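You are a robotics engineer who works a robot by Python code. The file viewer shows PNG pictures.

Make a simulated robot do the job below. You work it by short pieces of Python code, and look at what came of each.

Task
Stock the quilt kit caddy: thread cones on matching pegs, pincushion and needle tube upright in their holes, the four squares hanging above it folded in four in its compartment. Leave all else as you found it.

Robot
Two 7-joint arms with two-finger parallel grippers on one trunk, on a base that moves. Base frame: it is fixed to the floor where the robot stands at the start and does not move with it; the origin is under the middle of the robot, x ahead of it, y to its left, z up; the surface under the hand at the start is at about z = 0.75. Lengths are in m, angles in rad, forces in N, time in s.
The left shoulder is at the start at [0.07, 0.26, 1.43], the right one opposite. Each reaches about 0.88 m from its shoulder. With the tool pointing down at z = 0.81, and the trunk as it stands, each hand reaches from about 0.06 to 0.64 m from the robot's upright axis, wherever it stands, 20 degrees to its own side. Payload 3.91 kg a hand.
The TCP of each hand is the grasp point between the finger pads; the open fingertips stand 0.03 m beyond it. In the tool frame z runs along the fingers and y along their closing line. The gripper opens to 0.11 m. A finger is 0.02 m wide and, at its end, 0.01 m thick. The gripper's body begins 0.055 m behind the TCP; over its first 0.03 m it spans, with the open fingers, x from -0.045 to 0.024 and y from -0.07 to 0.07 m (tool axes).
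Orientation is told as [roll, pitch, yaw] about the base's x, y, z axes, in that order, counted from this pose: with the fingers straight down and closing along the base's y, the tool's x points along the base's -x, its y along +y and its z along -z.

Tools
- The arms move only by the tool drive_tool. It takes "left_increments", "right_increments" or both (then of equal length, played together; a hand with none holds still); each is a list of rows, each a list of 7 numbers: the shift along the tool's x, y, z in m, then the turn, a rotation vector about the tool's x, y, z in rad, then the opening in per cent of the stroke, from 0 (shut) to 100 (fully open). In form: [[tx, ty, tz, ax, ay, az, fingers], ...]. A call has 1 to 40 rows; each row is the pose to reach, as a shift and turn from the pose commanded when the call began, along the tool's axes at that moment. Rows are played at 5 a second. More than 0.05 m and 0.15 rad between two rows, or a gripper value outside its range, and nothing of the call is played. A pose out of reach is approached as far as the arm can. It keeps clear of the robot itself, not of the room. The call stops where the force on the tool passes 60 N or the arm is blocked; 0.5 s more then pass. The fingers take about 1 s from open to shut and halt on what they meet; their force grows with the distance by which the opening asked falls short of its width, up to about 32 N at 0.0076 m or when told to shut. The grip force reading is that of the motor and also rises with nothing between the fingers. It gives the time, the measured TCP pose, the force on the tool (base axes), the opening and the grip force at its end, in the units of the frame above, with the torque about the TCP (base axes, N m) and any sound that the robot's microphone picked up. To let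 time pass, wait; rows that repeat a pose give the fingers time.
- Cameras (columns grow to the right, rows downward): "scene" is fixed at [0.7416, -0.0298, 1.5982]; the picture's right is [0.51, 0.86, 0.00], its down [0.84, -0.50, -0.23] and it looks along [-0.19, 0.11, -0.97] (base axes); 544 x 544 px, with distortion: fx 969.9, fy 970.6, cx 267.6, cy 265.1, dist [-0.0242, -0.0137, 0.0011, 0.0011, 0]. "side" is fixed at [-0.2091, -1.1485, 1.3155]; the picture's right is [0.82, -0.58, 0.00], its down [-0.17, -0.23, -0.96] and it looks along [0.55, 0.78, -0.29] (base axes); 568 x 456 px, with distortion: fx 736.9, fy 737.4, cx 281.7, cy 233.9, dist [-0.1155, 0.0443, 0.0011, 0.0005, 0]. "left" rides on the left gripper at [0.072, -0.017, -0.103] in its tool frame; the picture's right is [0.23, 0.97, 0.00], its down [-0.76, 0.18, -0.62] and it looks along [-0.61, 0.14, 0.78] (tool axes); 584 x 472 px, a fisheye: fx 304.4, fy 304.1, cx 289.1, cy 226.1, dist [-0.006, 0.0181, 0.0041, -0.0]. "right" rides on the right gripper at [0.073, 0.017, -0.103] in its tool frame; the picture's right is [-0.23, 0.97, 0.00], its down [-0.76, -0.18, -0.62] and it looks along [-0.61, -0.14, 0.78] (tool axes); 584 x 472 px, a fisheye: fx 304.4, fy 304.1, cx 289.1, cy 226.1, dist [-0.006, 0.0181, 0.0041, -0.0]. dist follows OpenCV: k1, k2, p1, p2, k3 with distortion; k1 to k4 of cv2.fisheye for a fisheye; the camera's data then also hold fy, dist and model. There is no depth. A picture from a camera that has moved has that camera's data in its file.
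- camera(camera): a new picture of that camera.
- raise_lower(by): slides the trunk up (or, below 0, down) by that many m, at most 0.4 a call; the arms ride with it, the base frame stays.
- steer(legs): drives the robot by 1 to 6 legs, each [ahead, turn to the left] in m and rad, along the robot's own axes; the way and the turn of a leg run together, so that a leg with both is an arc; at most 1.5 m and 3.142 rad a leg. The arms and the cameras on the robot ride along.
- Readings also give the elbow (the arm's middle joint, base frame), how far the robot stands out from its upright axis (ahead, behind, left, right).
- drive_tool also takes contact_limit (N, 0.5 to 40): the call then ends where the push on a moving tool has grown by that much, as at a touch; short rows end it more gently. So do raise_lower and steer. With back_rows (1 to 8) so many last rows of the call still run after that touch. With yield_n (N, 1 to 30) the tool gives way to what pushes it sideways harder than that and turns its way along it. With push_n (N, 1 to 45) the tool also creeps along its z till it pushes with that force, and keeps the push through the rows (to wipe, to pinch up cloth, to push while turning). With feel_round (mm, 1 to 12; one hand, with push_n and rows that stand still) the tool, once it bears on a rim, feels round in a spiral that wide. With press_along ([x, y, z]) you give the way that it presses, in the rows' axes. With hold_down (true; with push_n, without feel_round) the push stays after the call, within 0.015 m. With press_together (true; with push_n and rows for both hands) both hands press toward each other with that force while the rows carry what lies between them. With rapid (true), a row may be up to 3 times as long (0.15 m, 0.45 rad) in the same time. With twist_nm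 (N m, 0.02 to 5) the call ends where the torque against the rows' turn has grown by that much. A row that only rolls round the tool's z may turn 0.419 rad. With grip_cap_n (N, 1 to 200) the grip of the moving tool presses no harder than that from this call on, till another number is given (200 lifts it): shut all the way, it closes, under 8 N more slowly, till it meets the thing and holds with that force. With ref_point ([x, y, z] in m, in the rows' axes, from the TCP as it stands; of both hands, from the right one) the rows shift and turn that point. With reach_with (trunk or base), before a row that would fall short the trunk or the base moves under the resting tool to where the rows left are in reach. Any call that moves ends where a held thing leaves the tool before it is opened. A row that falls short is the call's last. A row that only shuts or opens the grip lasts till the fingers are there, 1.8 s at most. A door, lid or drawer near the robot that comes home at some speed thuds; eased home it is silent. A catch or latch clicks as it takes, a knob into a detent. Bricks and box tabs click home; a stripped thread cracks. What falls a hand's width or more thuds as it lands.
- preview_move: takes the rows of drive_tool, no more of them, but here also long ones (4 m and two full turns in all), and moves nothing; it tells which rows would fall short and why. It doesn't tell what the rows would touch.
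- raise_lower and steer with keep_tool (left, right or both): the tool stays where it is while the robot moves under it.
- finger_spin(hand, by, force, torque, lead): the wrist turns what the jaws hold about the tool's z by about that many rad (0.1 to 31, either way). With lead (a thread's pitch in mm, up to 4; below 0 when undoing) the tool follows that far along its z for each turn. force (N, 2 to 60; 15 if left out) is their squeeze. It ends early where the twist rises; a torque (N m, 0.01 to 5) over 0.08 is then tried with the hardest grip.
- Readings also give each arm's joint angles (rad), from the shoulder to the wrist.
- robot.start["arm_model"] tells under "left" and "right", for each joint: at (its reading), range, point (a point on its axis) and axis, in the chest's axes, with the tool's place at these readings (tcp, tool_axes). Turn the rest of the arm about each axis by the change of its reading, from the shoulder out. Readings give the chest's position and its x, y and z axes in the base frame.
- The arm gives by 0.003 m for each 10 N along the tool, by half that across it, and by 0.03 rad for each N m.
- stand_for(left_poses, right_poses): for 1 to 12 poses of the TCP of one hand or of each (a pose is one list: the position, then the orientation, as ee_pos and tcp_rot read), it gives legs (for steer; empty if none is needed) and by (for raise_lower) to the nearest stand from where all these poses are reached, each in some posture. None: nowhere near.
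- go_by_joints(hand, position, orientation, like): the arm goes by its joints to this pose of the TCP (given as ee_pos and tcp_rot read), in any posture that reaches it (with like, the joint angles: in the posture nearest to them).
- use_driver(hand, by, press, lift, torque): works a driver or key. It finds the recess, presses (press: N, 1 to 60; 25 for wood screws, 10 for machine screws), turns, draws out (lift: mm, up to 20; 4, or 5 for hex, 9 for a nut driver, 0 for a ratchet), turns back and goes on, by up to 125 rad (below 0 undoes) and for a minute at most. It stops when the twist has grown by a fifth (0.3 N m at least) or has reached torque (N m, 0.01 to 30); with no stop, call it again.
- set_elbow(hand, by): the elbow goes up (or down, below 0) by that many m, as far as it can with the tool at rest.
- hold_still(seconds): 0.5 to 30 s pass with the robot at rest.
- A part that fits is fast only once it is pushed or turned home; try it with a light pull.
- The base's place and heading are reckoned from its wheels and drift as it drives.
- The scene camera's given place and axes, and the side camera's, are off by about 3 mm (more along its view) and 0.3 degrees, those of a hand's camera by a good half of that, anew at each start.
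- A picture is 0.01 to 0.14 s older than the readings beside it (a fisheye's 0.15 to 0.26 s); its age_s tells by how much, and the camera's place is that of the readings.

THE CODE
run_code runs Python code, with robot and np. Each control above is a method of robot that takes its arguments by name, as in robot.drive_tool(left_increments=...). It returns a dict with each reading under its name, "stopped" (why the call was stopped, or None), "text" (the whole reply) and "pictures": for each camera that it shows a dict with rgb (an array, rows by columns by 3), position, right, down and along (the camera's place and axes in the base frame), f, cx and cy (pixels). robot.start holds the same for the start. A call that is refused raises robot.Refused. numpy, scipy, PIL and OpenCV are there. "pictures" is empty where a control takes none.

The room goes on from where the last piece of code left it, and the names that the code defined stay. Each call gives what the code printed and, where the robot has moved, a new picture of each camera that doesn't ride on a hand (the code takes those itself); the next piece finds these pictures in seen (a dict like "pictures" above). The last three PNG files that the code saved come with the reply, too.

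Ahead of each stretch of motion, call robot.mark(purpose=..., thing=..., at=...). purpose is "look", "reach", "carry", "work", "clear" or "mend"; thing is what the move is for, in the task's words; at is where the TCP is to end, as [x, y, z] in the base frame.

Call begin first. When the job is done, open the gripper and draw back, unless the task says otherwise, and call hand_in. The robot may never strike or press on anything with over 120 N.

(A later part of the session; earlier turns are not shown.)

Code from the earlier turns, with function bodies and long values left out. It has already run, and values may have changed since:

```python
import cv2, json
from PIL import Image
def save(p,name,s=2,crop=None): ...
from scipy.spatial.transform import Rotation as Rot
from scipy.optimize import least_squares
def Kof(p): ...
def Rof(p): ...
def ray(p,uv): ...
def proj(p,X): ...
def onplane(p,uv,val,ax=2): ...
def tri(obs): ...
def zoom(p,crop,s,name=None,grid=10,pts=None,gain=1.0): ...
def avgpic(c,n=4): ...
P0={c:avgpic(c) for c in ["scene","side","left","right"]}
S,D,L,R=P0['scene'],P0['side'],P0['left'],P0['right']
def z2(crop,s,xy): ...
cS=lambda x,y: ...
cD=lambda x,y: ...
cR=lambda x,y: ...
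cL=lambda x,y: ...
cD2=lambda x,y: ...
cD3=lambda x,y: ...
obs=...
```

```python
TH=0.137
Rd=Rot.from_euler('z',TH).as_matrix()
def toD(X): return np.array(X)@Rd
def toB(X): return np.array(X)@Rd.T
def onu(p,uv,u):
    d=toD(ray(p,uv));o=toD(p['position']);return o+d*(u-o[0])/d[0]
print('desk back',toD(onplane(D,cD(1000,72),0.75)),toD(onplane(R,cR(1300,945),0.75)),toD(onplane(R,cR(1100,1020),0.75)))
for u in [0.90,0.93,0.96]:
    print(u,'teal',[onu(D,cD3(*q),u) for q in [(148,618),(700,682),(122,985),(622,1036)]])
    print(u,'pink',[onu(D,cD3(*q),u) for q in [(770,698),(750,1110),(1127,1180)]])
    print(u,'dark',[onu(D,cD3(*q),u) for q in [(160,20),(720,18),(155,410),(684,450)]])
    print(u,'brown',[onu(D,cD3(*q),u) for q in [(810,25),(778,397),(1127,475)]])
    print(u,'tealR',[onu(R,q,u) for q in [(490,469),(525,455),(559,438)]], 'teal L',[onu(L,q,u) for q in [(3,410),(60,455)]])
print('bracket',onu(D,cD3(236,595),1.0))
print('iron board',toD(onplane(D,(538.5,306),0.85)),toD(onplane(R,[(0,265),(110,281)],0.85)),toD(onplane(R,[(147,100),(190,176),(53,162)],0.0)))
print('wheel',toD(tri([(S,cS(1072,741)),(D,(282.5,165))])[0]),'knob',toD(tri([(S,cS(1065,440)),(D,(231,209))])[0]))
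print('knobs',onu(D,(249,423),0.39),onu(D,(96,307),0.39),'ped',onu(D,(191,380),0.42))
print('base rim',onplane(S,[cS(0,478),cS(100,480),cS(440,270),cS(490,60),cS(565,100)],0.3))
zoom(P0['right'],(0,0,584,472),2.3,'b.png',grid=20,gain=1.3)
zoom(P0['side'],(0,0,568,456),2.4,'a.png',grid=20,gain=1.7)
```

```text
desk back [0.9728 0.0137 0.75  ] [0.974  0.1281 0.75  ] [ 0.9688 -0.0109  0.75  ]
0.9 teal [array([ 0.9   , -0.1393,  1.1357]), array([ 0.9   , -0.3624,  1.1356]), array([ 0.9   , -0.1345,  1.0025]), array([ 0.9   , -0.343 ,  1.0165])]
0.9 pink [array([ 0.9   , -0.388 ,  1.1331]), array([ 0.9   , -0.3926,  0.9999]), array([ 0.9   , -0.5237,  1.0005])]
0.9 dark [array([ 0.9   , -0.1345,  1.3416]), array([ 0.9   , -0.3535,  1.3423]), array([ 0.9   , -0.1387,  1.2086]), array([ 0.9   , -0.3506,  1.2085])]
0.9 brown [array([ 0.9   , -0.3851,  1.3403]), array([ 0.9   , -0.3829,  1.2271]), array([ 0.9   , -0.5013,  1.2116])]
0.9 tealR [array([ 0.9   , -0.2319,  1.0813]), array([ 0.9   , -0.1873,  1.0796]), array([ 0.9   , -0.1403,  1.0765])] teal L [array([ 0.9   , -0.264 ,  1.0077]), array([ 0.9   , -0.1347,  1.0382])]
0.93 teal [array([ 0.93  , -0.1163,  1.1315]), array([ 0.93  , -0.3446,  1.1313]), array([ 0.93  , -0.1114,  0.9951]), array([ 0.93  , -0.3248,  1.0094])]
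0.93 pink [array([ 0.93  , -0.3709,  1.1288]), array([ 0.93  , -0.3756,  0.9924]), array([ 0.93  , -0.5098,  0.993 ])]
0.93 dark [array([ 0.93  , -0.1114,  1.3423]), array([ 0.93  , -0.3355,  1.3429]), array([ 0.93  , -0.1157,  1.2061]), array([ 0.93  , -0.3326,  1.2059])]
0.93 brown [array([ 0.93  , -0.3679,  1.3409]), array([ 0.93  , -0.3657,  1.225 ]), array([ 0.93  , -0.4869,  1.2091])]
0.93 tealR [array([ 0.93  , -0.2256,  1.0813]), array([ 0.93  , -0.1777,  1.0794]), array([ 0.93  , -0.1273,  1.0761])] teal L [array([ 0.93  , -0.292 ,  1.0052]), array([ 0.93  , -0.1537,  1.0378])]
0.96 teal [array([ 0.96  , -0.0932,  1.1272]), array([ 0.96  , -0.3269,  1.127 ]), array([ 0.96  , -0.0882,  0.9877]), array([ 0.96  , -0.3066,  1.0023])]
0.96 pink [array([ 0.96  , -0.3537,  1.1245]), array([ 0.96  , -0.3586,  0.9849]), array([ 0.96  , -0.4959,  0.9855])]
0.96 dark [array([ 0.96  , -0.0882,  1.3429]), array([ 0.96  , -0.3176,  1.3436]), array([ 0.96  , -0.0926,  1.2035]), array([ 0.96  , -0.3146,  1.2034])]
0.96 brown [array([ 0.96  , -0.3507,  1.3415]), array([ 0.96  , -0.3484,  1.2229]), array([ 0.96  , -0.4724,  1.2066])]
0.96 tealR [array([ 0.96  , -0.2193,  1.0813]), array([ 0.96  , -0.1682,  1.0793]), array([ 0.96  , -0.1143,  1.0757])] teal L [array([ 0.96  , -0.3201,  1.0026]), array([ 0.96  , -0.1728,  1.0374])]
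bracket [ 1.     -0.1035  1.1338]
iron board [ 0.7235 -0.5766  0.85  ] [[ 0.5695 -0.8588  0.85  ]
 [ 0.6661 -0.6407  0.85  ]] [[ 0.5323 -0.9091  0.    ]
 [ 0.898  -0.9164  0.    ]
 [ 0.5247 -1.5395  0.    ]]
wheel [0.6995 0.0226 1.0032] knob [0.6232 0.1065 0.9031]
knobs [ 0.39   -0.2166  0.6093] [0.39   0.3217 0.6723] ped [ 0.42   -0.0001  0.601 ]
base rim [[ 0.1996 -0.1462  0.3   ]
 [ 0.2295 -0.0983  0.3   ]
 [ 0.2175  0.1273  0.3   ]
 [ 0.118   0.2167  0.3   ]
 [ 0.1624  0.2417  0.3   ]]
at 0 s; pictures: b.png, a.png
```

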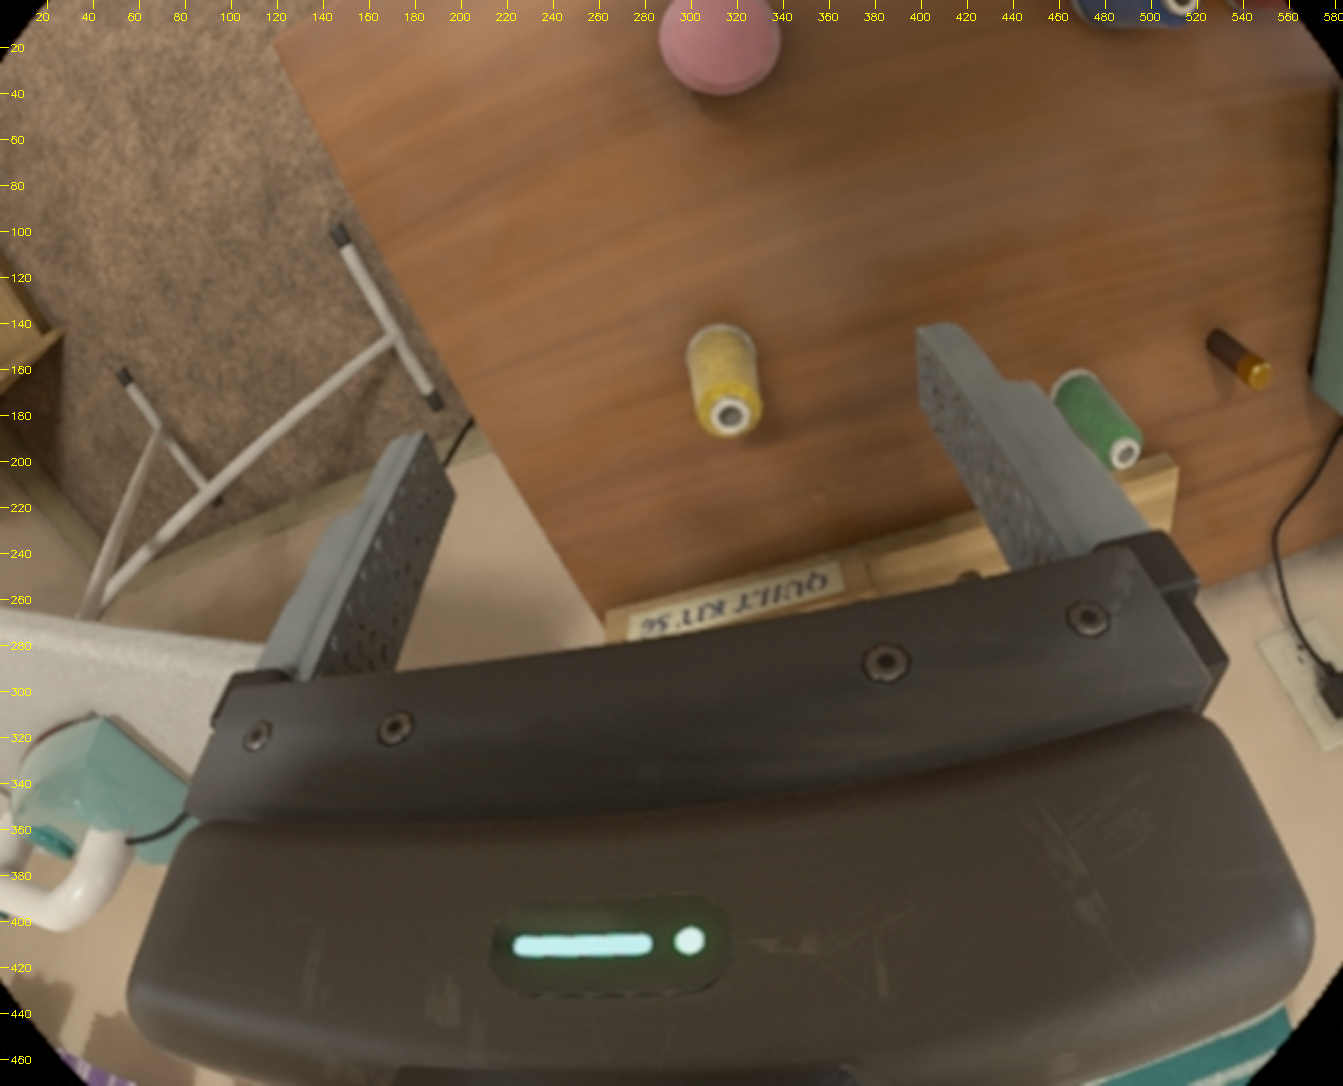

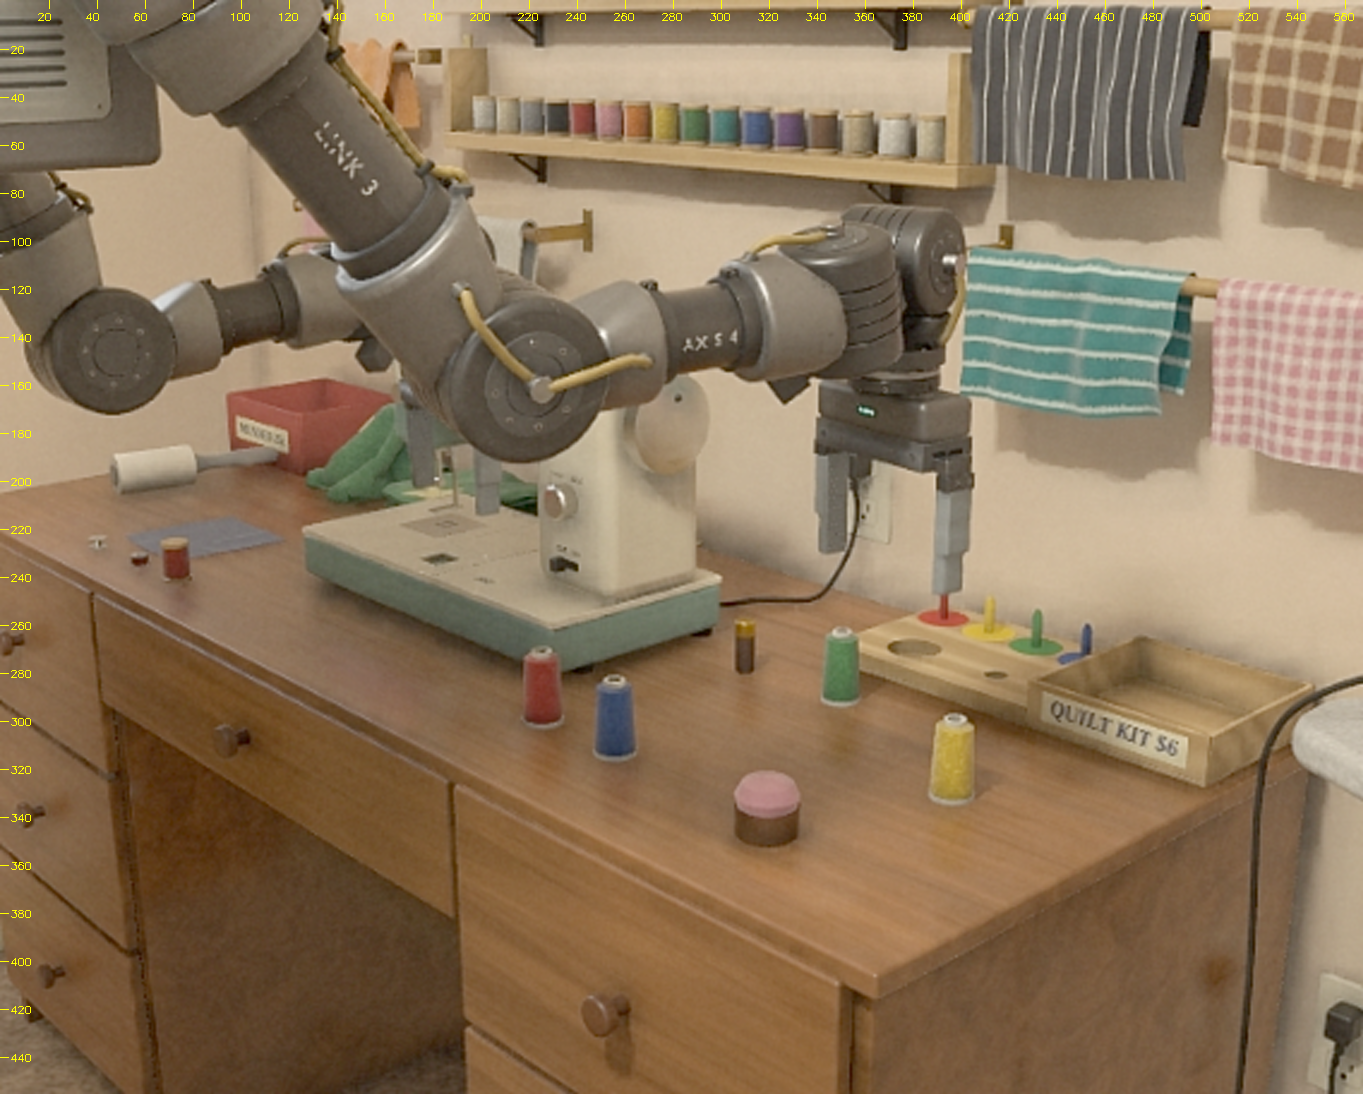

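```python
R0=np.diag([-1.,1,-1])
def rpy2R(r): return Rot.from_euler('xyz',r).as_matrix()@R0
def R2rpy(M): return Rot.from_matrix(M@R0.T).as_euler('xyz')
ST=dict(robot.start); CMD={}; GR={'left':100.,'right':100.}
def meas(h): return np.array(ST[h+'_ee_pos'],float), rpy2R(ST[h+'_tcp_rot'])
def sync(h=None):
    for k in ([h] if h else ['left','right']): CMD[k]=meas(k)
sync()
def upd(r):
    for k,v in r.items():
        if k!='pictures': ST[k]=v
    return r
def ori(az,el,roll=0.):
    # desk-frame tool: z points at azimuth az, elevation el (deg); roll 0: camera below, +90: camera to the left, -90: camera to the right
    a,e,r=np.radians([az,el,roll])
    z=np.array([np.cos(e)*np.cos(a),np.cos(e)*np.sin(a),np.sin(e)]); l=np.array([-np.sin(a),np.cos(a),0]); dn=np.cross(l,z)
    x=np.cos(r)*dn+np.sin(r)*l
    return np.stack([x,np.cross(z,x),z],1)
def dense(W,blend):
    W=np.array(W);n=len(W);out=[]
    b=[0]+[blend[i] if hasattr(blend,'__len__') else blend for i in range(n-2)]+[0]
    for i in range(n-1):
        A=W[i]+(W[i+1]-W[i])*b[i];B=W[i+1]+(W[i]-W[i+1])*b[i+1]
        for t in np.linspace(0,1,40): out.append(A+(B-A)*t)
        if i<n-2 and b[i+1]>0:
            C=W[i+1]+(W[i+2]-W[i+1])*b[i+1]
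            for t in np.linspace(0,1,40): out.append((1-t)**2*B+2*t*(1-t)*W[i+1]+t*t*C)
    return np.array(out)
def plan(wp,v=0.04,w=0.13,blend=0.4,ease=2.0,frame='D',gs=35.):
    hs=list(wp);cols=[]
    for h in hs:
        p,M=CMD[h];g=GR[h];q=Rot.from_matrix(M).as_quat();Wl=[np.r_[p,q,g]]
        for t in wp[h]:
            if t[0] is not None: p=toB(t[0]) if frame=='D' else np.array(t[0],float)
            if len(t)>1 and t[1] is not None:
                q2=Rot.from_matrix(Rd@t[1] if frame=='D' else t[1]).as_quat(); q=q2 if q2@q>0 else -q2
            if len(t)>2 and t[2] is not None: g=t[2]
            Wl.append(np.r_[p,q,g])
        cols.append(np.array(Wl))
    X=dense(np.hstack(cols),blend); ds=np.zeros(len(X)-1)
    for i,h in enumerate(hs):
        Y=X[:,8*i:8*i+8];Q=Rot.from_quat(Y[:,3:7])
        ds=np.maximum.reduce([ds,np.linalg.norm(np.diff(Y[:,:3],axis=0),axis=1)/v,(Q[:-1].inv()*Q[1:]).magnitude()/w,np.abs(np.diff(Y[:,7]))/gs])
    s=np.r_[0,np.cumsum(ds+1e-9)];T=s[-1]
    e=min(ease,np.sqrt(T*ease)) if ease>0 else 0
    N=max(1,int(np.ceil(T+e)))
    tt=np.linspace(0,N,N*50+1);vel=np.minimum(1,np.minimum(tt,N-tt)/max(e,1e-6));cs=np.r_[0,np.cumsum((vel[1:]+vel[:-1])/2)];cs*=T/cs[-1]
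    ss=cs[50::50]
    Xs=np.stack([np.interp(ss,s,X[:,j]) for j in range(X.shape[1])],1)
    return {h:[(x[8*i:8*i+3],Rot.from_quat(x[8*i+3:8*i+7]).as_matrix(),float(np.clip(x[8*i+7],0,100))) for x in Xs] for i,h in enumerate(hs)}
def rows(h,poses):
    p0,M0=CMD[h]
    return [[*map(float,M0.T@(p-p0)),*map(float,Rot.from_matrix(M0.T@M).as_rotvec()),g] for p,M,g in poses]
def show(hs=('left','right')):
    for h in hs:
        p,M=meas(h); z=Rd.T@M[:,2]
        print(h,'tcpD',toD(p),'az/el',np.degrees([np.arctan2(z[1],z[0]),np.arcsin(z[2])]).round(1),'err',((p-CMD[h][0])*1000).round(1),'F',toD(ST[h+'_wrist_force']).round(2),'w',ST[h+'_width'],'gf',ST[h+'_grip_force'],'elb',toD(ST[h+'_elbow']).round(3),'q',np.round(ST[h+'_joint angles'],2))
    print('t',ST['time_s'],'chest',toD(ST['chest position']),'stopped',ST['stopped'])
def play(pl,quiet=False,**kw):
    hs=list(pl);n=len(pl[hs[0]])
    for i in range(0,n,40):
        r=upd(robot.drive_tool(**{h+'_increments':rows(h,pl[h][i:i+40]) for h in hs},**kw))
        for h in hs:
            p,M,g=pl[h][min(i+39,n-1)];GR[h]=g
            if r['stopped'] or np.linalg.norm(meas(h)[0]-p)>0.004 or any(k in kw for k in('push_n','yield_n')): sync(h)
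            else: CMD[h]=(p,M)
        if r['stopped']: break
    extra=[l for l in r['text'].split('\n') if not l.startswith(('left_','right_','time_s','trunk travel','robot x','stands out','chest '))]
    if extra: print('>>',' | '.join(extra))
    if not quiet: show(hs)
    return r
def prev(pl):
    hs=list(pl);n=len(pl[hs[0]]);idx=np.unique(np.linspace(0,n-1,min(n,40)).round().astype(int))
    r=robot.preview_move(**{h+'_increments':rows(h,[pl[h][i] for i in idx]) for h in hs});print(n,'rows:',r['text']);return r
def mark(purpose,thing,atD): robot.mark(purpose=purpose,thing=thing,at=[float(x) for x in toB(atD)])
pl=plan({'left':[((0.40,0.255,1.19),ori(0,-48,0),55)],'right':[((0.52,-0.27,1.27),ori(0,-10,-90),45)]},frame='B')
r=prev(pl); print(r.keys())
print(robot.start['left_ee_pos'],robot.start['left_tcp_rot'])
```

```text
18 rows: left hand would fall short: row 4, 5, 6, 7, 8, 9, 10, 11, 12, 13, 14, 15, 16, 17, 18 (row 4: the arm would meet the robot's body; short by 0.018 m and 0.052 rad; the last pose is in reach with the trunk moved by -0.3 m; with reach_with the robot looks for a place from which the rows are in reach)
right hand would fall short: row 3, 4, 5, 6, 7, 8, 9, 10, 11, 12, 13, 14, 15, 16, 17, 18 (row 3: the arm would meet the robot's body; short by 0.018 m and 0.105 rad; another posture of the arm reaches the last pose; with reach_with the robot looks for a place from which the rows are in reach)
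dict_keys(['stopped', 'text', 'left hand would fall short', 'right hand would fall short', 'pictures'])
[0.5181, 0.2182, 0.9404] [0.0, -0.002, 0.0]
at 0 s; pictures: scene, side
```

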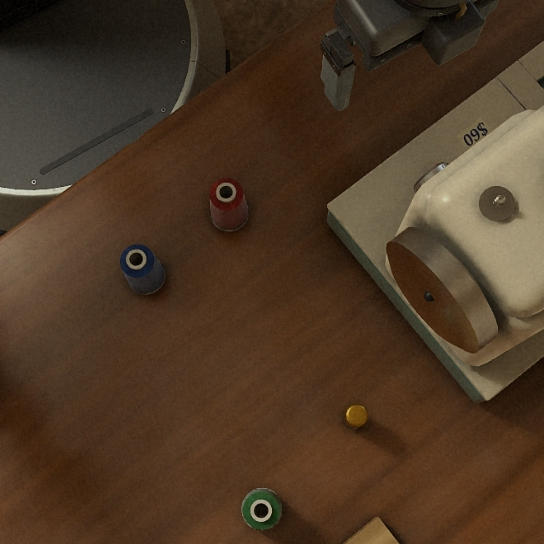

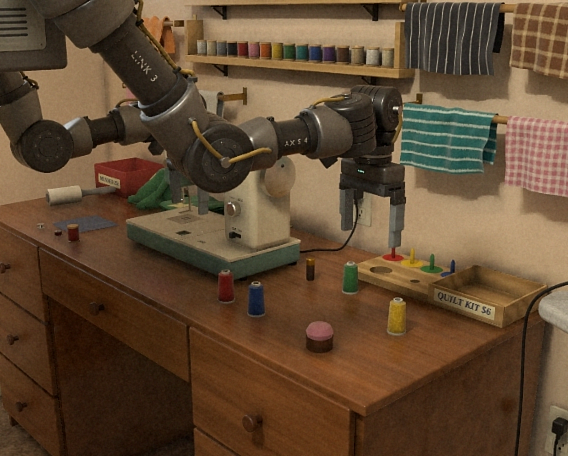

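```python
AM=robot.start['arm_model']
def fk(h,q,chest=None,pts=False):
    m=AM[h];T=np.eye(4);PP=[]
    for i in range(7):
        a=np.array(m['axis'][i]);a=a/np.linalg.norm(a);p=np.array(m['point'][i]);PP.append(T[:3,:3]@p+T[:3,3])
        Rm=Rot.from_rotvec(a*(q[i]-m['at'][i])).as_matrix();Ti=np.eye(4);Ti[:3,:3]=Rm;Ti[:3,3]=p-Rm@p;T=T@Ti
    p=T[:3,:3]@np.array(m['tcp'])+T[:3,3];M=T[:3,:3]@np.array(m['tool_axes']).T
    if chest is not None:
        c,C=chest;p=C@p+c;M=C@M;PP=[C@x+c for x in PP]
    return (p,M,np.array(PP)) if pts else (p,M)
def chestD(): return toD(ST['chest position']),Rd.T@np.array(ST['chest axes']).T
def ik(h,p,M,q0,chest,wt=0.01):
    rg=np.array(AM[h]['range'])
    def f(q):
        a,B=fk(h,q,chest);return np.r_[(a-p)*10,Rot.from_matrix(B@M.T).as_rotvec()*2,wt*(q-q0)]
    s=least_squares(f,np.clip(q0,rg[:,0]+1e-3,rg[:,1]-1e-3),bounds=(rg[:,0],rg[:,1]))
    a,B,PP=fk(h,s.x,chest,True);return s.x,np.linalg.norm(a-p),PP
for tag,wp in {'a':{'left':[((0.51,0.23,0.98),ori(0,-60,0),90),((0.45,0.255,1.17),ori(0,-45,0),55)],'right':[((0.61,-0.265,1.03),ori(0,-50,0),90),((0.56,-0.27,1.25),ori(0,-10,-90),45)]},
 'b':{'left':[((0.51,0.23,0.98),ori(0,-55,0),90),((0.45,0.255,1.10),ori(0,-45,0),55)],'right':[((0.61,-0.265,1.03),ori(0,-45,0),90),((0.56,-0.27,1.20),ori(0,-10,-90),45)]}}.items():
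    pl=plan(wp,frame='B');r=prev(pl)
    for h in pl:
        q=np.array(ST[h+'_joint angles'])
        for p,M,g in pl[h][1::3]:
            q,e,PP=ik(h,p,M,q,(np.array([0,0,1.43]),np.eye(3)));print(h,q.round(2),round(e,4),PP[3].round(2))
```

```text
20 rows: left hand would fall short: row 20 (row 20: joint 4 at its end (1 is at the shoulder); short by 0.005 m and 0.0 rad; the last pose is in reach with the trunk moved by -0.3 m; with reach_with the robot looks for a place from which the rows are in reach)
left [ 0.26 -0.05 -0.01  1.62 -0.21 -1.79  0.23] 0.0 [0.2  0.24 1.07]
left [ 0.12  0.01 -0.06  1.84 -0.21 -1.59  0.28] 0.0 [0.15 0.26 1.06]
left [ 0.05  0.05 -0.07  2.04 -0.21 -1.53  0.3 ] 0.0 [0.12 0.28 1.05]
left [ 0.02  0.02 -0.03  2.19 -0.2  -1.58  0.23] 0.0 [0.11 0.27 1.05]
left [ 0.02 -0.01 -0.    2.32 -0.15 -1.65  0.14] 0.0 [0.11 0.25 1.05]
left [ 0.04 -0.03  0.01  2.44 -0.09 -1.74  0.06] 0.0 [0.12 0.25 1.05]
left [ 0.08  0.03 -0.04  2.51 -0.01 -1.81  0.06] 0.0029 [0.13 0.27 1.06]
right [ 0.51 -0.03  0.16  1.36 -0.48 -1.76  0.33] 0.0 [ 0.28 -0.25  1.12]
right [ 0.35  0.03  0.08  1.66 -0.47 -1.49  0.38] 0.0 [ 0.23 -0.27  1.08]
right [ 0.31  0.33 -0.29  1.88 -0.31 -1.36  0.45] 0.0 [ 0.21 -0.37  1.1 ]
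right [ 0.6   0.72 -0.94  2.03 -0.05 -1.36  0.54] 0.0 [ 0.25 -0.49  1.19]
right [ 1.47  0.79 -2.02  2.15 -0.25 -1.43  1.15] 0.0 [ 0.35 -0.51  1.39]
right [ 1.8   0.6  -2.37  2.25 -0.71 -1.54  1.57] 0.0 [ 0.39 -0.46  1.48]
right [ 1.91  0.53 -2.47  2.32 -0.9  -1.62  1.65] 0.0 [ 0.4  -0.43  1.52]
20 rows: every row is in reach
left [ 0.25 -0.05 -0.02  1.62 -0.21 -1.78  0.23] 0.0 [0.19 0.24 1.07]
left [ 0.11  0.03 -0.09  1.84 -0.2  -1.54  0.29] 0.0 [0.14 0.27 1.06]
left [ 0.02  0.15 -0.18  2.01 -0.14 -1.4   0.37] 0.0 [0.11 0.31 1.06]
left [-0.02  0.18 -0.18  2.12 -0.13 -1.41  0.38] 0.0 [0.09 0.32 1.06]
left [-0.05  0.15 -0.13  2.23 -0.12 -1.44  0.31] 0.0 [0.08 0.31 1.05]
left [-0.08  0.11 -0.1   2.33 -0.06 -1.49  0.21] 0.0 [0.07 0.3  1.05]
left [-0.09  0.11 -0.09  2.4  -0.   -1.52  0.14] 0.0 [0.07 0.3  1.05]
right [ 0.51 -0.03  0.16  1.36 -0.48 -1.76  0.33] 0.0 [ 0.28 -0.26  1.12]
right [ 0.34  0.04  0.07  1.65 -0.46 -1.46  0.39] 0.0 [ 0.22 -0.28  1.08]
right [ 0.27  0.35 -0.36  1.86 -0.11 -1.25  0.37] 0.0 [ 0.19 -0.38  1.09]
right [ 0.45  0.62 -0.92  1.98  0.56 -1.23 -0.05] 0.0 [ 0.23 -0.46  1.15]
right [ 0.46  0.6  -1.04  2.06  1.06 -1.11 -0.82] 0.0 [ 0.23 -0.45  1.14]
right [ 0.46  0.66 -1.08  2.16  1.11 -0.99 -1.19] 0.0 [ 0.22 -0.47  1.15]
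right [ 0.48  0.75 -1.11  2.23  1.05 -0.92 -1.34] 0.0 [ 0.22 -0.5   1.17]
at 0 s; pictures: scene, side
```

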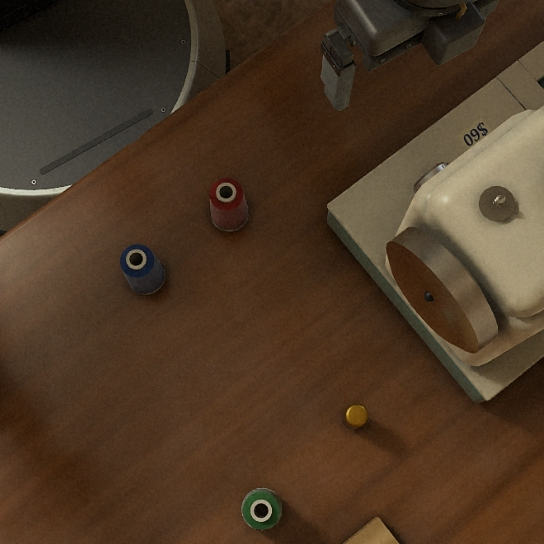

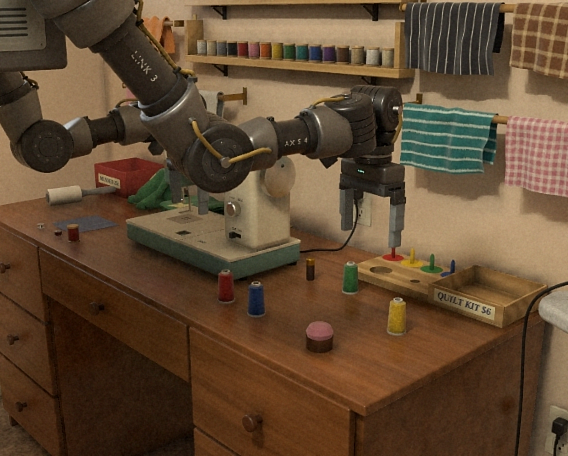

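```python
wp={'left':[((0.50,0.23,0.98),ori(0,-55,0),90),((0.44,0.26,1.11),ori(0,-46,0),55)],'right':[((0.61,-0.265,1.05),ori(0,-40,-10),90),((0.59,-0.27,1.26),ori(0,-5,-90),45)]}
pl=plan(wp,frame='B');r=prev(pl)
if 'every row' in r['text']:
    robot.mark(purpose='reach',thing='blue thread cone',at=[0.44,0.26,1.11])
    play(pl)
    P1={c:avgpic(c,3) for c in ['left','right']}
    zoom(P1['right'],(0,0,584,472),2.3,'b.png',grid=20,gain=1.2)
    zoom(P1['left'],(0,0,584,472),2.3,'a.png',grid=20,gain=1.2)
```

```text
20 rows: every row is in reach
>> left joints allow a turn about the tool's z of: [3.491, -0.524] | right joints allow a turn about the tool's z of: [4.363, -1.745]
left tcpD [0.4717 0.1978 1.11  ] az/el [ -8.  -46.1] err [0.3 0.4 0. ] F [0.66 1.12 0.  ] w 0.0612 gf 0.1 elb [0.101 0.233 1.05 ] q [-0.09 -0.04  0.04  2.44 -0.02 -1.59 -0.04]
right tcpD [ 0.5474 -0.3478  1.2601] az/el [-7.7 -5. ] err [-0.2  0.2  0.1] F [-0.26  0.34 -0.2 ] w 0.0509 gf 0.1 elb [ 0.2   -0.542  1.227] q [ 0.76  0.8  -1.31  2.22  1.13 -0.98 -1.26]
t 4.7 chest [ 0.0003 -0.      1.4296] stopped None
at 5 s; pictures: scene, side, b.png, a.png
```

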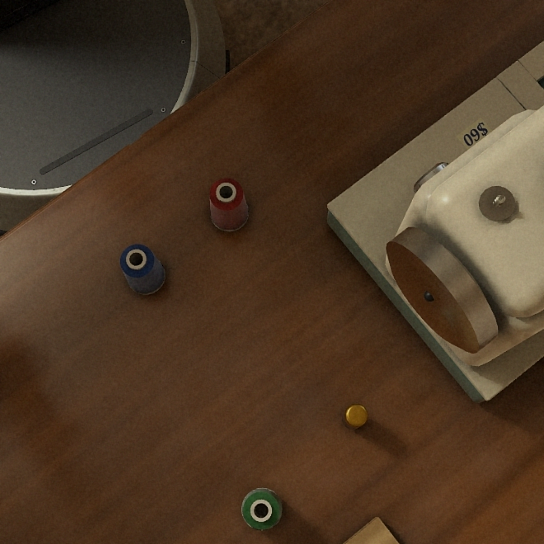

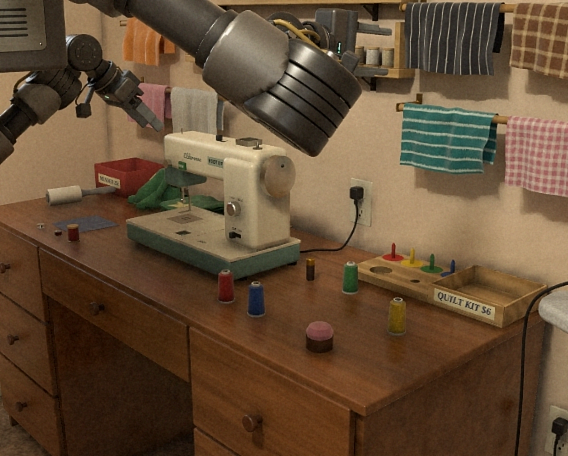

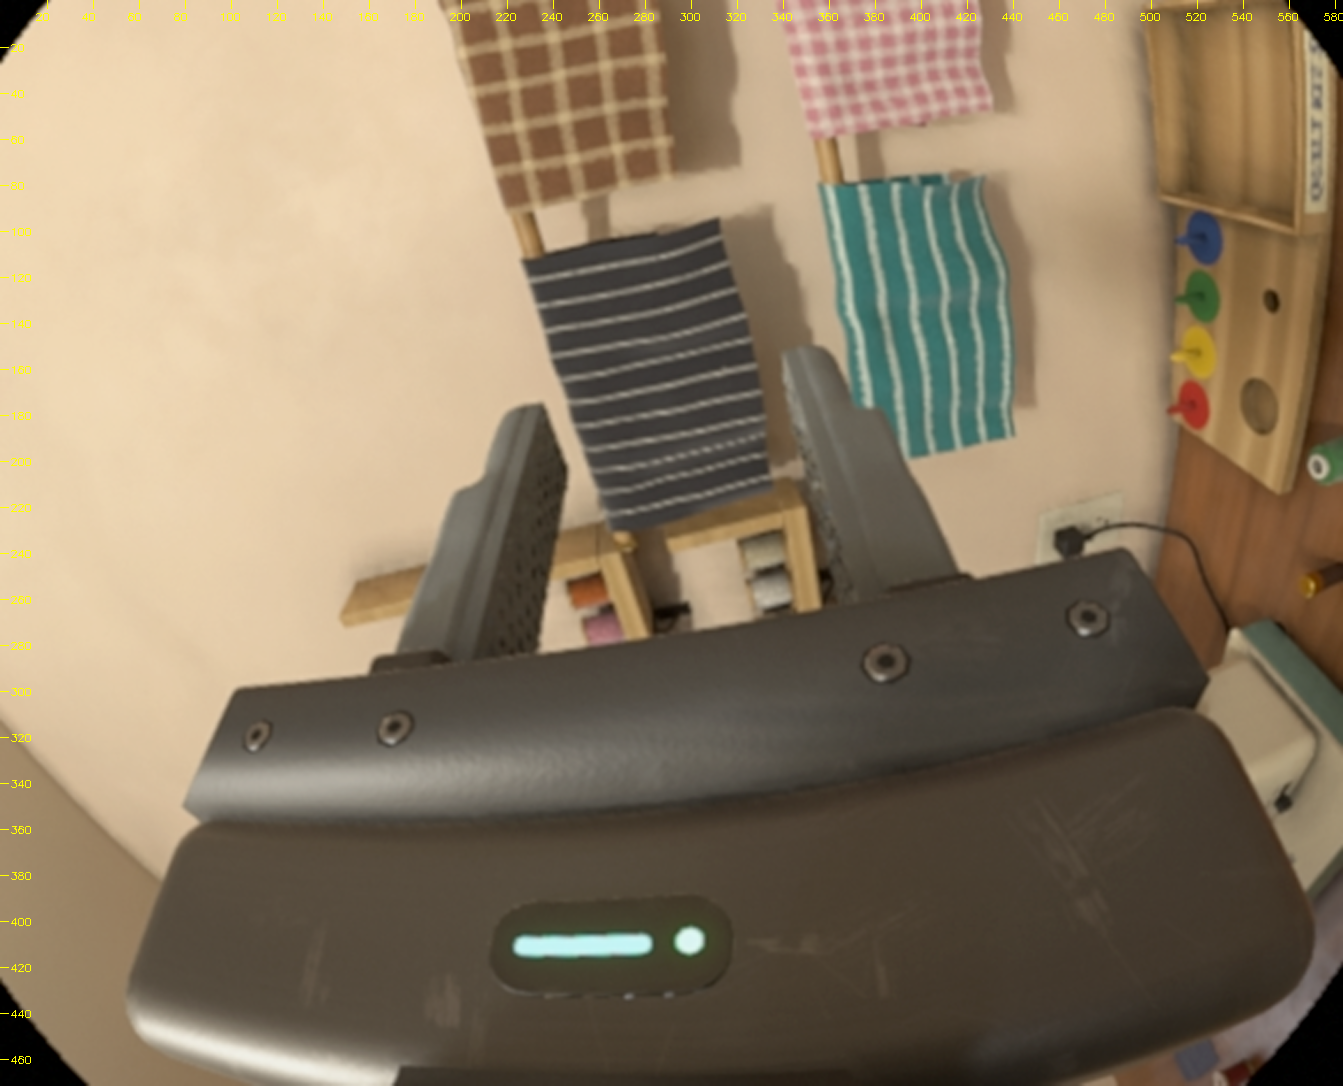

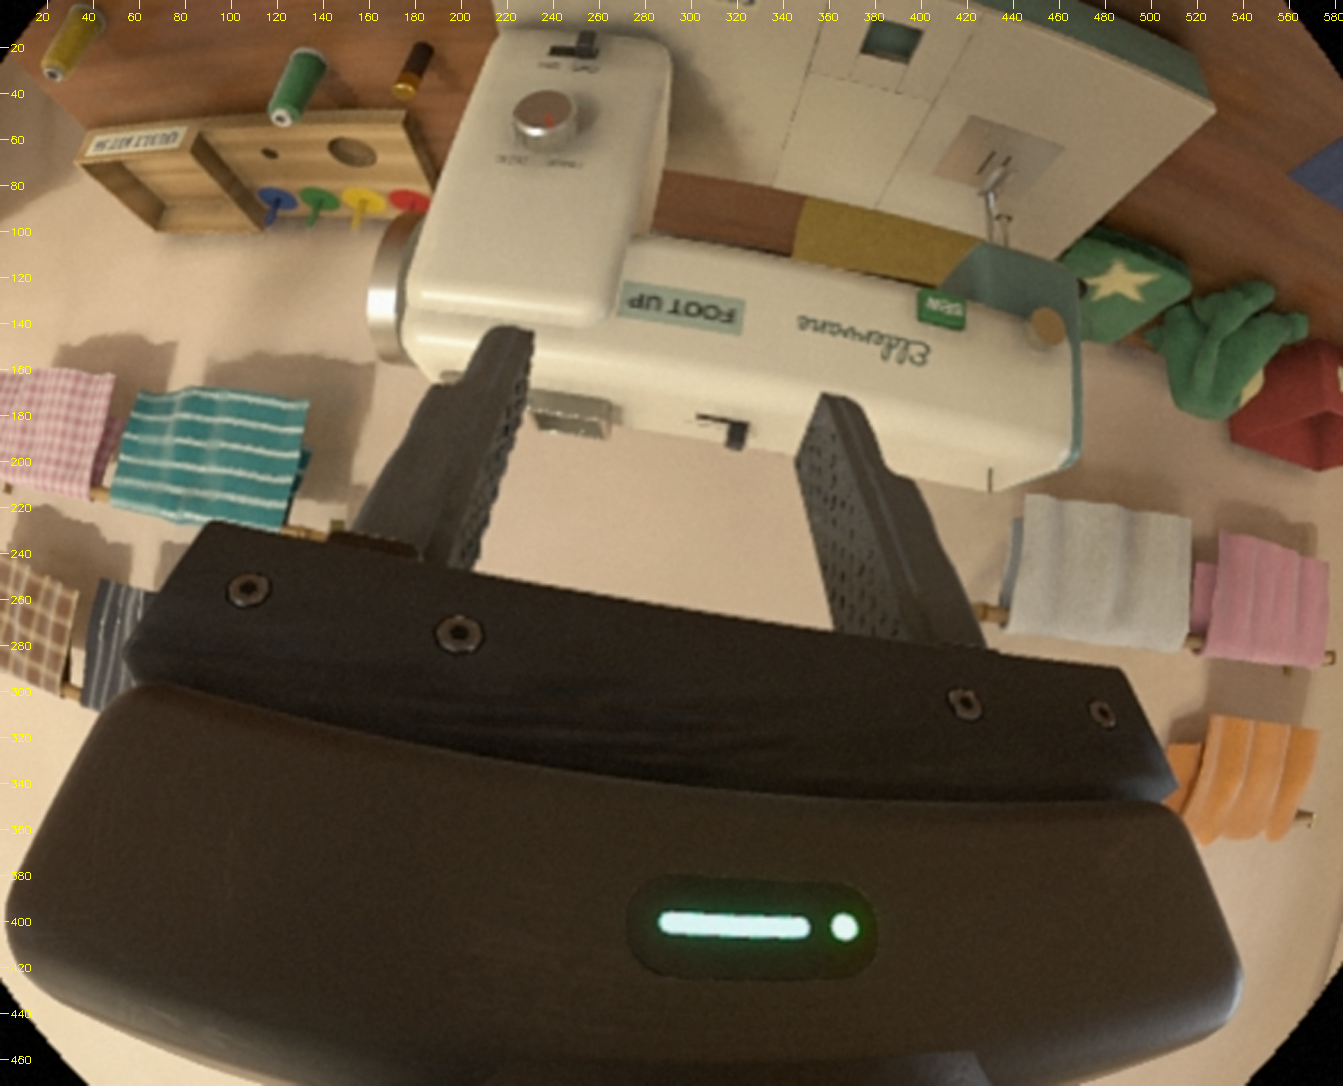

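```python
P1['side']=avgpic('side',4)
zoom(P1['right'],(470,0,584,270),5,'a.png',gain=1.2)
zoom(P1['left'],(0,0,210,120),6.5,'b.png',gain=1.2)
zoom(P1['side'],(345,230,465,300),11,'c.png',gain=1.3)
```

```text
at 5 s; pictures: a.png, b.png, c.png
```

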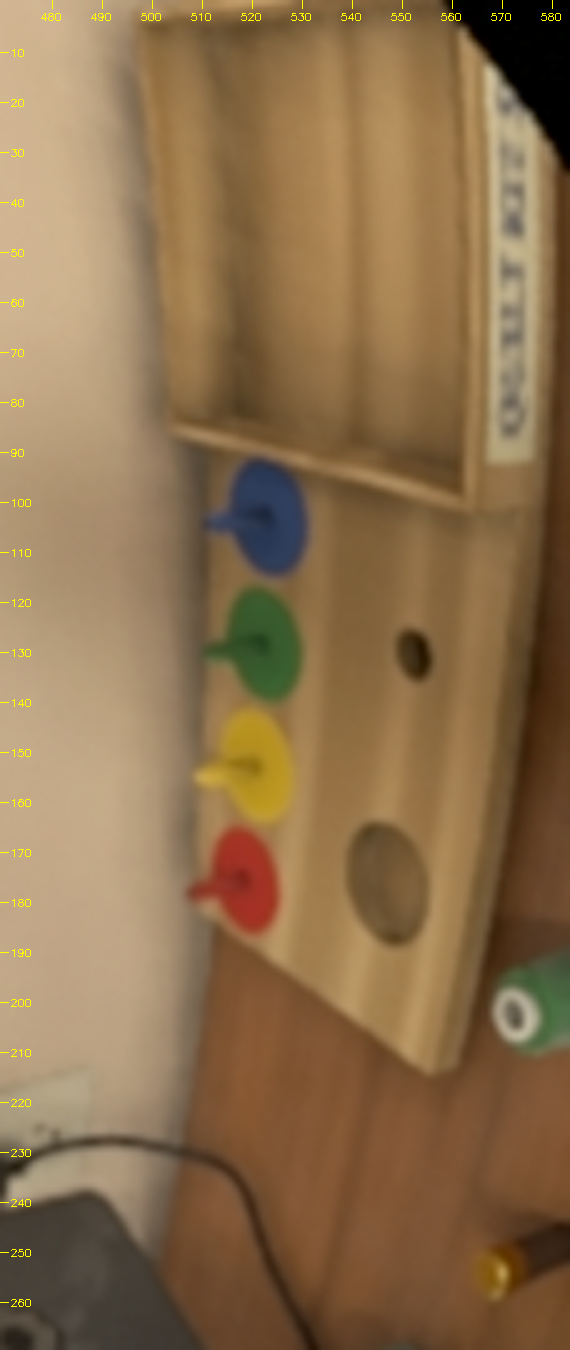

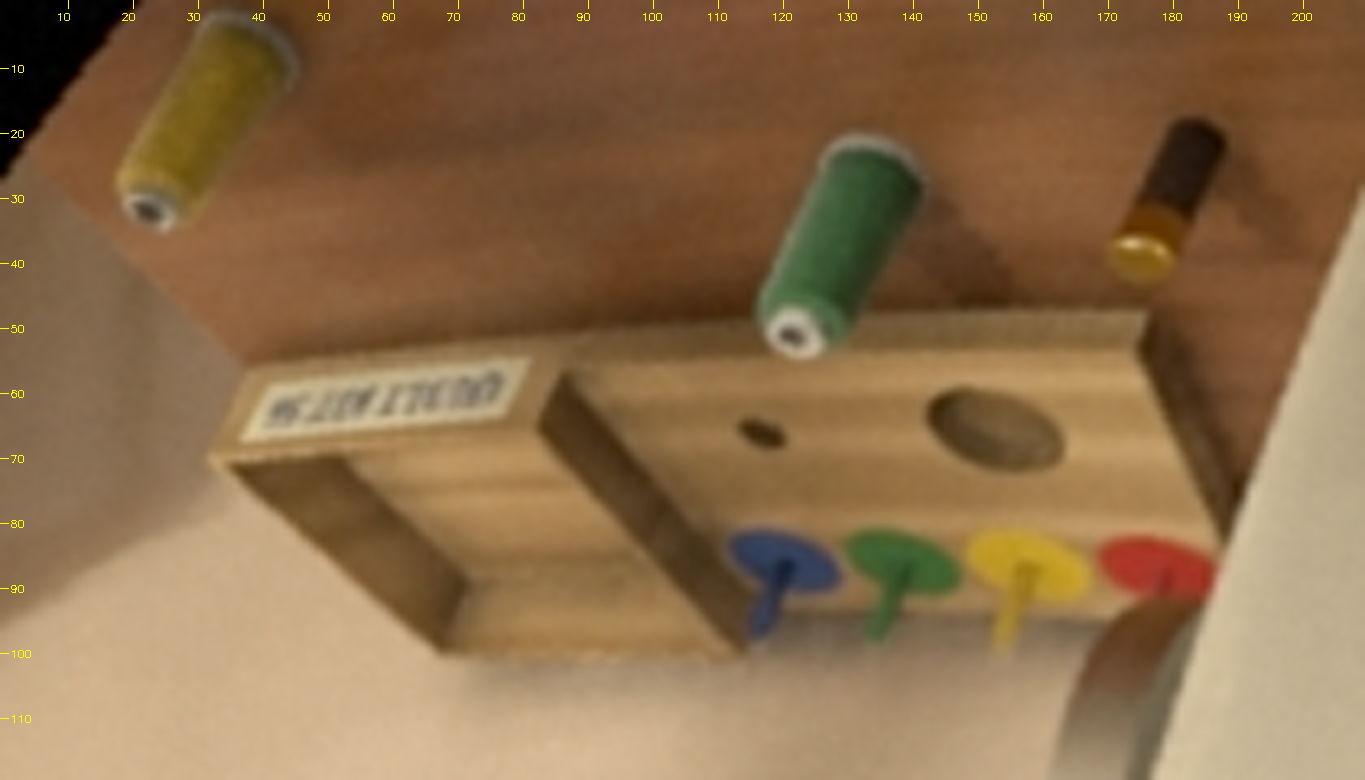

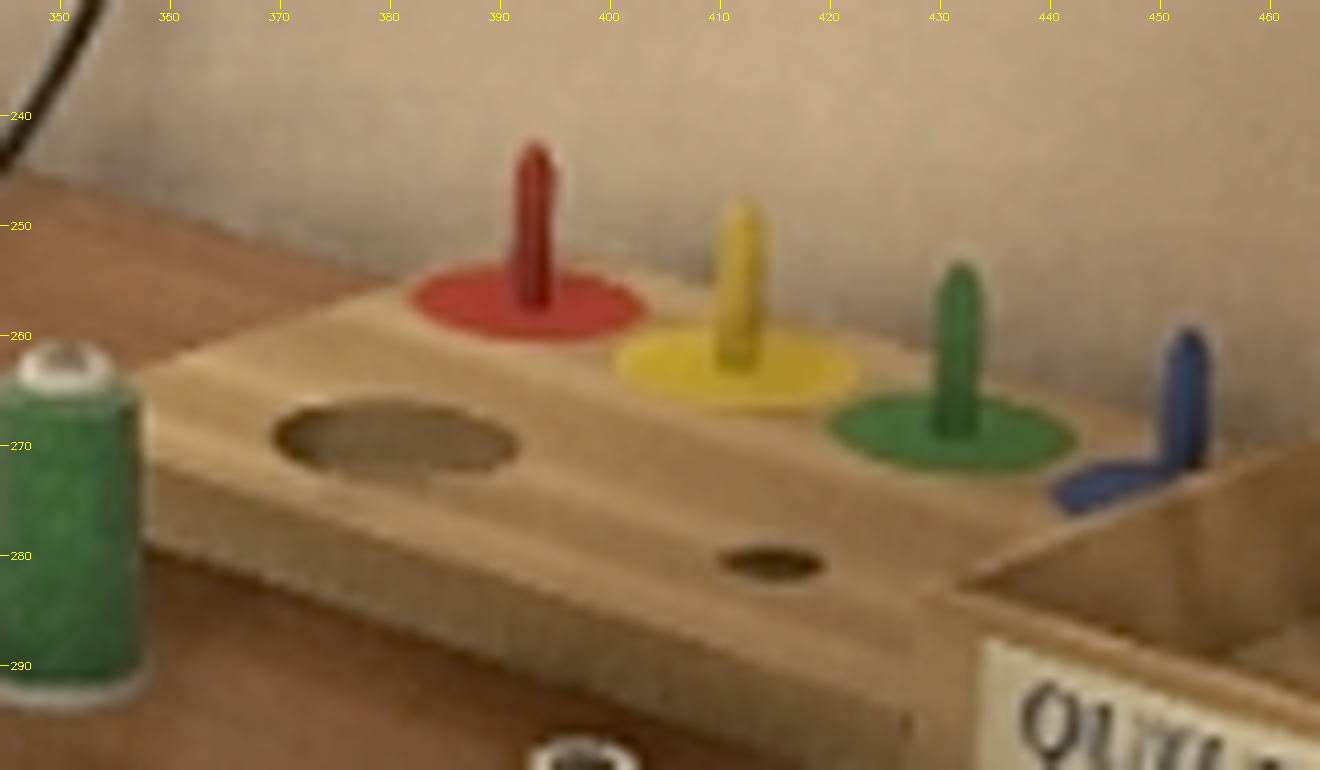

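```python
VW={'S':('scene',0,P0['scene']),'D':('side',0,P0['side']),'L0':('left',0,P0['left']),'R0':('right',0,P0['right']),'L1':('left',0,P1['left']),'R1':('right',0,P1['right'])}
OB={}
def add(name,view,uv,sig=0.5): OB.setdefault(name,{})[view]=(np.array(uv,float),sig)
nm={id(S):'S',id(D):'D',id(L):'L0',id(R):'R0'}
for k,v in obs.items():
    for p,uv in v: add(k,nm[id(p)],uv,0.5 if k in('red','blue','green','yellow','tube') else 1.0)
OB['blue']['R0']=(OB['blue']['R0'][0],1.5)
a=lambda x,y:z2((470,0),5,(x,y)); b=lambda x,y:z2((0,0),6.5,(x,y)); c=lambda x,y:z2((345,230),11,(x,y))
for k,q in dict(green=(515,1015),tube=(493,1274),dblue=(269,517),dgreen=(264,644),dyellow=(257,766),dred=(245,880),hT=(414,654),hP=(388,883),tblue=(203,524),tgreen=(203,650),tyellow=(194,777),tred=(186,892),caddy_corner=(432,1078),lab=(534,461),boxFL=(470,510),boxBL=(172,433)).items(): add(k,'R1',a(*q),0.5 if k[0] in 'dhg' else 1.0)
for k,q in dict(green=(793,334),yellow=(148,210),tube=(1143,259),dblue=(785,562),dgreen=(904,564),dyellow=(1029,566),hT=(763,433),hP=(995,429),tblue=(760,640),tgreen=(877,645),tyellow=(1002,652),caddy_corner=(1140,349),lab=(531,357),lab2=(279,381),boxFL=(540,428),boxBL=(745,658),boxFR=(208,462),boxBR=(441,657),cadR_bot=(247,366)).items(): add(k,'L1',b(*q),0.5 if k[0] in 'dhgy' else 1.0)
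for k,q in dict(dred=(530,302),dyellow=(737,367),dgreen=(954,433),hP=(396,439),hT=(772,564),tred=(535,141),tyellow=(744,198),tgreen=(961,261),tblue=(1189,327)).items(): add(k,'D',c(*q),0.4)
for k,q in dict(boxFL=(530,321),boxBL=(815,207),boxBR=(1250,334),boxFR=(982,463)).items(): add(k,'D',cD2(*q),1.0)
f23=lambda x,y:z2((0,0),2.3,(x,y))
for k,(d,r_,l_) in dict(tealL=((122,985),(1015,436),(308,401)),tealR=((622,1036),(987,176),(139,394)),pinkL=((750,1110),(993,109),(113,375)),darkR=((684,450),(719,218),(99,579)),darkL=((155,410),(773,488),None),brownL=((778,397),(673,177),(78,591)),tealBR=((678,987),(948,174),None),rodU=((128,45),(625,543),None)).items():
    add(k,'D',cD3(*d),1.);add(k,'R1',f23(*r_),1.)
    if l_: add(k,'L1',f23(*l_),1.)
CAMS=['scene','side','left','right']; CAL={c:np.zeros(6) for c in CAMS}; EP={}; LM={}; CUR=0
def corr(p,cam,ep=None,cal=None,eps=None):
    x=(cal or CAL)[cam];Rc=Rof(p);q=dict(p)
    pos=np.array(p['position'])+Rc.T@x[:3];Rn=Rot.from_rotvec(x[3:]).as_matrix()@Rc
    if cam in('scene','side'): ep=0
    if ep is not None and ep!=CUR:
        e=(eps or EP)[ep];Z=Rot.from_euler('z',e[2]).as_matrix();c0=np.array([0.7,-0.1,0]);pos=Z@(pos-c0)+c0+np.r_[e[:2],0];Rn=Rn@Z.T
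    q['position']=pos;q['right'],q['down'],q['along']=Rn;return q
EXTRA=[]
def ba(verbose=True):
    names=[k for k in OB if len(OB[k])>=2];eps=sorted({v[1] for v in VW.values()}-{CUR})
    for e in eps: EP.setdefault(e,np.zeros(3))
    for k in names:
        if k not in LM: LM[k]=tri([(corr(VW[v][2],VW[v][0],VW[v][1]),o[0]) for v,o in OB[k].items()])[0]
    hv=[v for v in VW if VW[v][0] in('left','right')]
    x0=np.r_[np.concatenate([CAL[c] for c in CAMS]),np.concatenate([EP[e] for e in eps]+[[]]),np.zeros(3*len(hv)),np.concatenate([LM[k] for k in names])]
    byv={v:[(i,OB[k][v]) for i,k in enumerate(names) if v in OB[k]] for v in VW}
    def un(x):
        cal={c:x[6*i:6*i+6] for i,c in enumerate(CAMS)};ep={e:x[24+3*i:27+3*i] for i,e in enumerate(eps)};o=24+3*len(eps)
        return cal,ep,dict(zip(hv,x[o:o+3*len(hv)].reshape(-1,3))),x[o+3*len(hv):].reshape(-1,3)
    def f(x,det=False):
        cal,ep,dv,X=un(x);r=[];dd={}
        for v,l in byv.items():
            if not l: continue
            q=corr(VW[v][2],VW[v][0],VW[v][1],cal,ep)
            if v in dv: q['position']=q['position']+dv[v]
            e=proj(q,X[[i for i,_ in l]]).reshape(-1,2)-np.array([o[0] for _,o in l]);dd[v]=[(names[i],ee.round(1)) for (i,_),ee in zip(l,e)]
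            r.append((e/np.array([o[1] for _,o in l])[:,None]).ravel())
        if det: return dd
        for c in CAMS: s=1 if c in('scene','side') else .55; r.append(cal[c]/(s*np.array([.002,.002,.003,.004,.004,.004])))
        for e in eps: r.append(ep[e]/np.array([.03,.03,.05]))
        for v in hv: r.append(dv[v]/0.0004)
        Xd=dict(zip(names,X))
        for g in EXTRA: r.append(np.atleast_1d(g(Xd)))
        return np.concatenate(r)
    s=least_squares(f,x0,loss='soft_l1',f_scale=2,x_scale=0.002,max_nfev=25)
    cal,ep,dv,X=un(s.x);CAL.update(cal);EP.update(ep);LM.update(zip(names,X))
    dd=f(s.x,True)
    for v in dd: print(v,'rms',np.sqrt(np.mean([e@e for _,e in dd[v]])).round(2),[(k,e) for k,e in dd[v] if np.abs(e).max()>1.2])
    if verbose:
        for c in CAMS: print(c,(CAL[c]*1000).round(1))
        print(EP)
        for k in names: print(k,toD(LM[k]))
ba()
```

```text
S rms 0.43 []
D rms 0.42 []
L0 rms 0.58 []
R0 rms 1.21 [('blue', array([-0.6, -3.2]))]
L1 rms 0.44 []
R1 rms 0.57 [('brownL', array([ 1.3, -0.1]))]
scene [-1.3  0.1 -1.2  0.8  3.6 -2.1]
side [ 0.2  0.4 -1.2  2.5 -3.3 -0.9]
left [-0.5  0.7  0.8 -0.2  1.4  1.1]
right [ 0.2 -0.1 -0.2  0.9 -0.5  0.2]
{}
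red [ 0.5143 -0.0099  0.8135]
blue [ 0.5134 -0.1044  0.8133]
green [ 0.7375 -0.1492  0.8129]
yellow [ 0.6464 -0.3454  0.8133]
tube [ 0.7272 -0.0409  0.7965]
caddy_corner [ 0.8024 -0.0774  0.7686]
mach [0.5753 0.0529 0.8009]
cadR_bot [ 0.7964 -0.4779  0.7515]
lab [ 0.7983 -0.3193  0.7628]
lab2 [ 0.7979 -0.4598  0.7607]
dblue [ 0.9293 -0.2739  0.7696]
dgreen [ 0.9313 -0.2189  0.7691]
dyellow [ 0.9317 -0.1638  0.7692]
dred [ 0.9327 -0.1088  0.7696]
hT [ 0.8446 -0.2384  0.7686]
hP [ 0.8455 -0.1437  0.7689]
tblue [ 0.9317 -0.2725  0.8048]
tgreen [ 0.9316 -0.2181  0.8053]
tyellow [ 0.933  -0.1628  0.8055]
tred [ 0.9332 -0.1081  0.805 ]
boxFL [ 0.8023 -0.3025  0.792 ]
boxBL [ 0.9678 -0.3058  0.7924]
boxFR [ 0.7985 -0.4765  0.7939]
boxBR [ 0.9659 -0.4799  0.7924]
tealL [ 0.9048 -0.138   0.9984]
tealR [ 0.9003 -0.3489  1.0117]
pinkL [ 0.9024 -0.397   0.9959]
darkR [ 0.9077 -0.3515  1.2039]
darkL [ 0.9045 -0.1429  1.2056]
brownL [ 0.9096 -0.3845  1.2246]
tealBR [ 0.9327 -0.3502  1.0253]
rodU [ 0.9035 -0.1262  1.329 ]
at 5 s; pictures: none, as the robot has not moved
```

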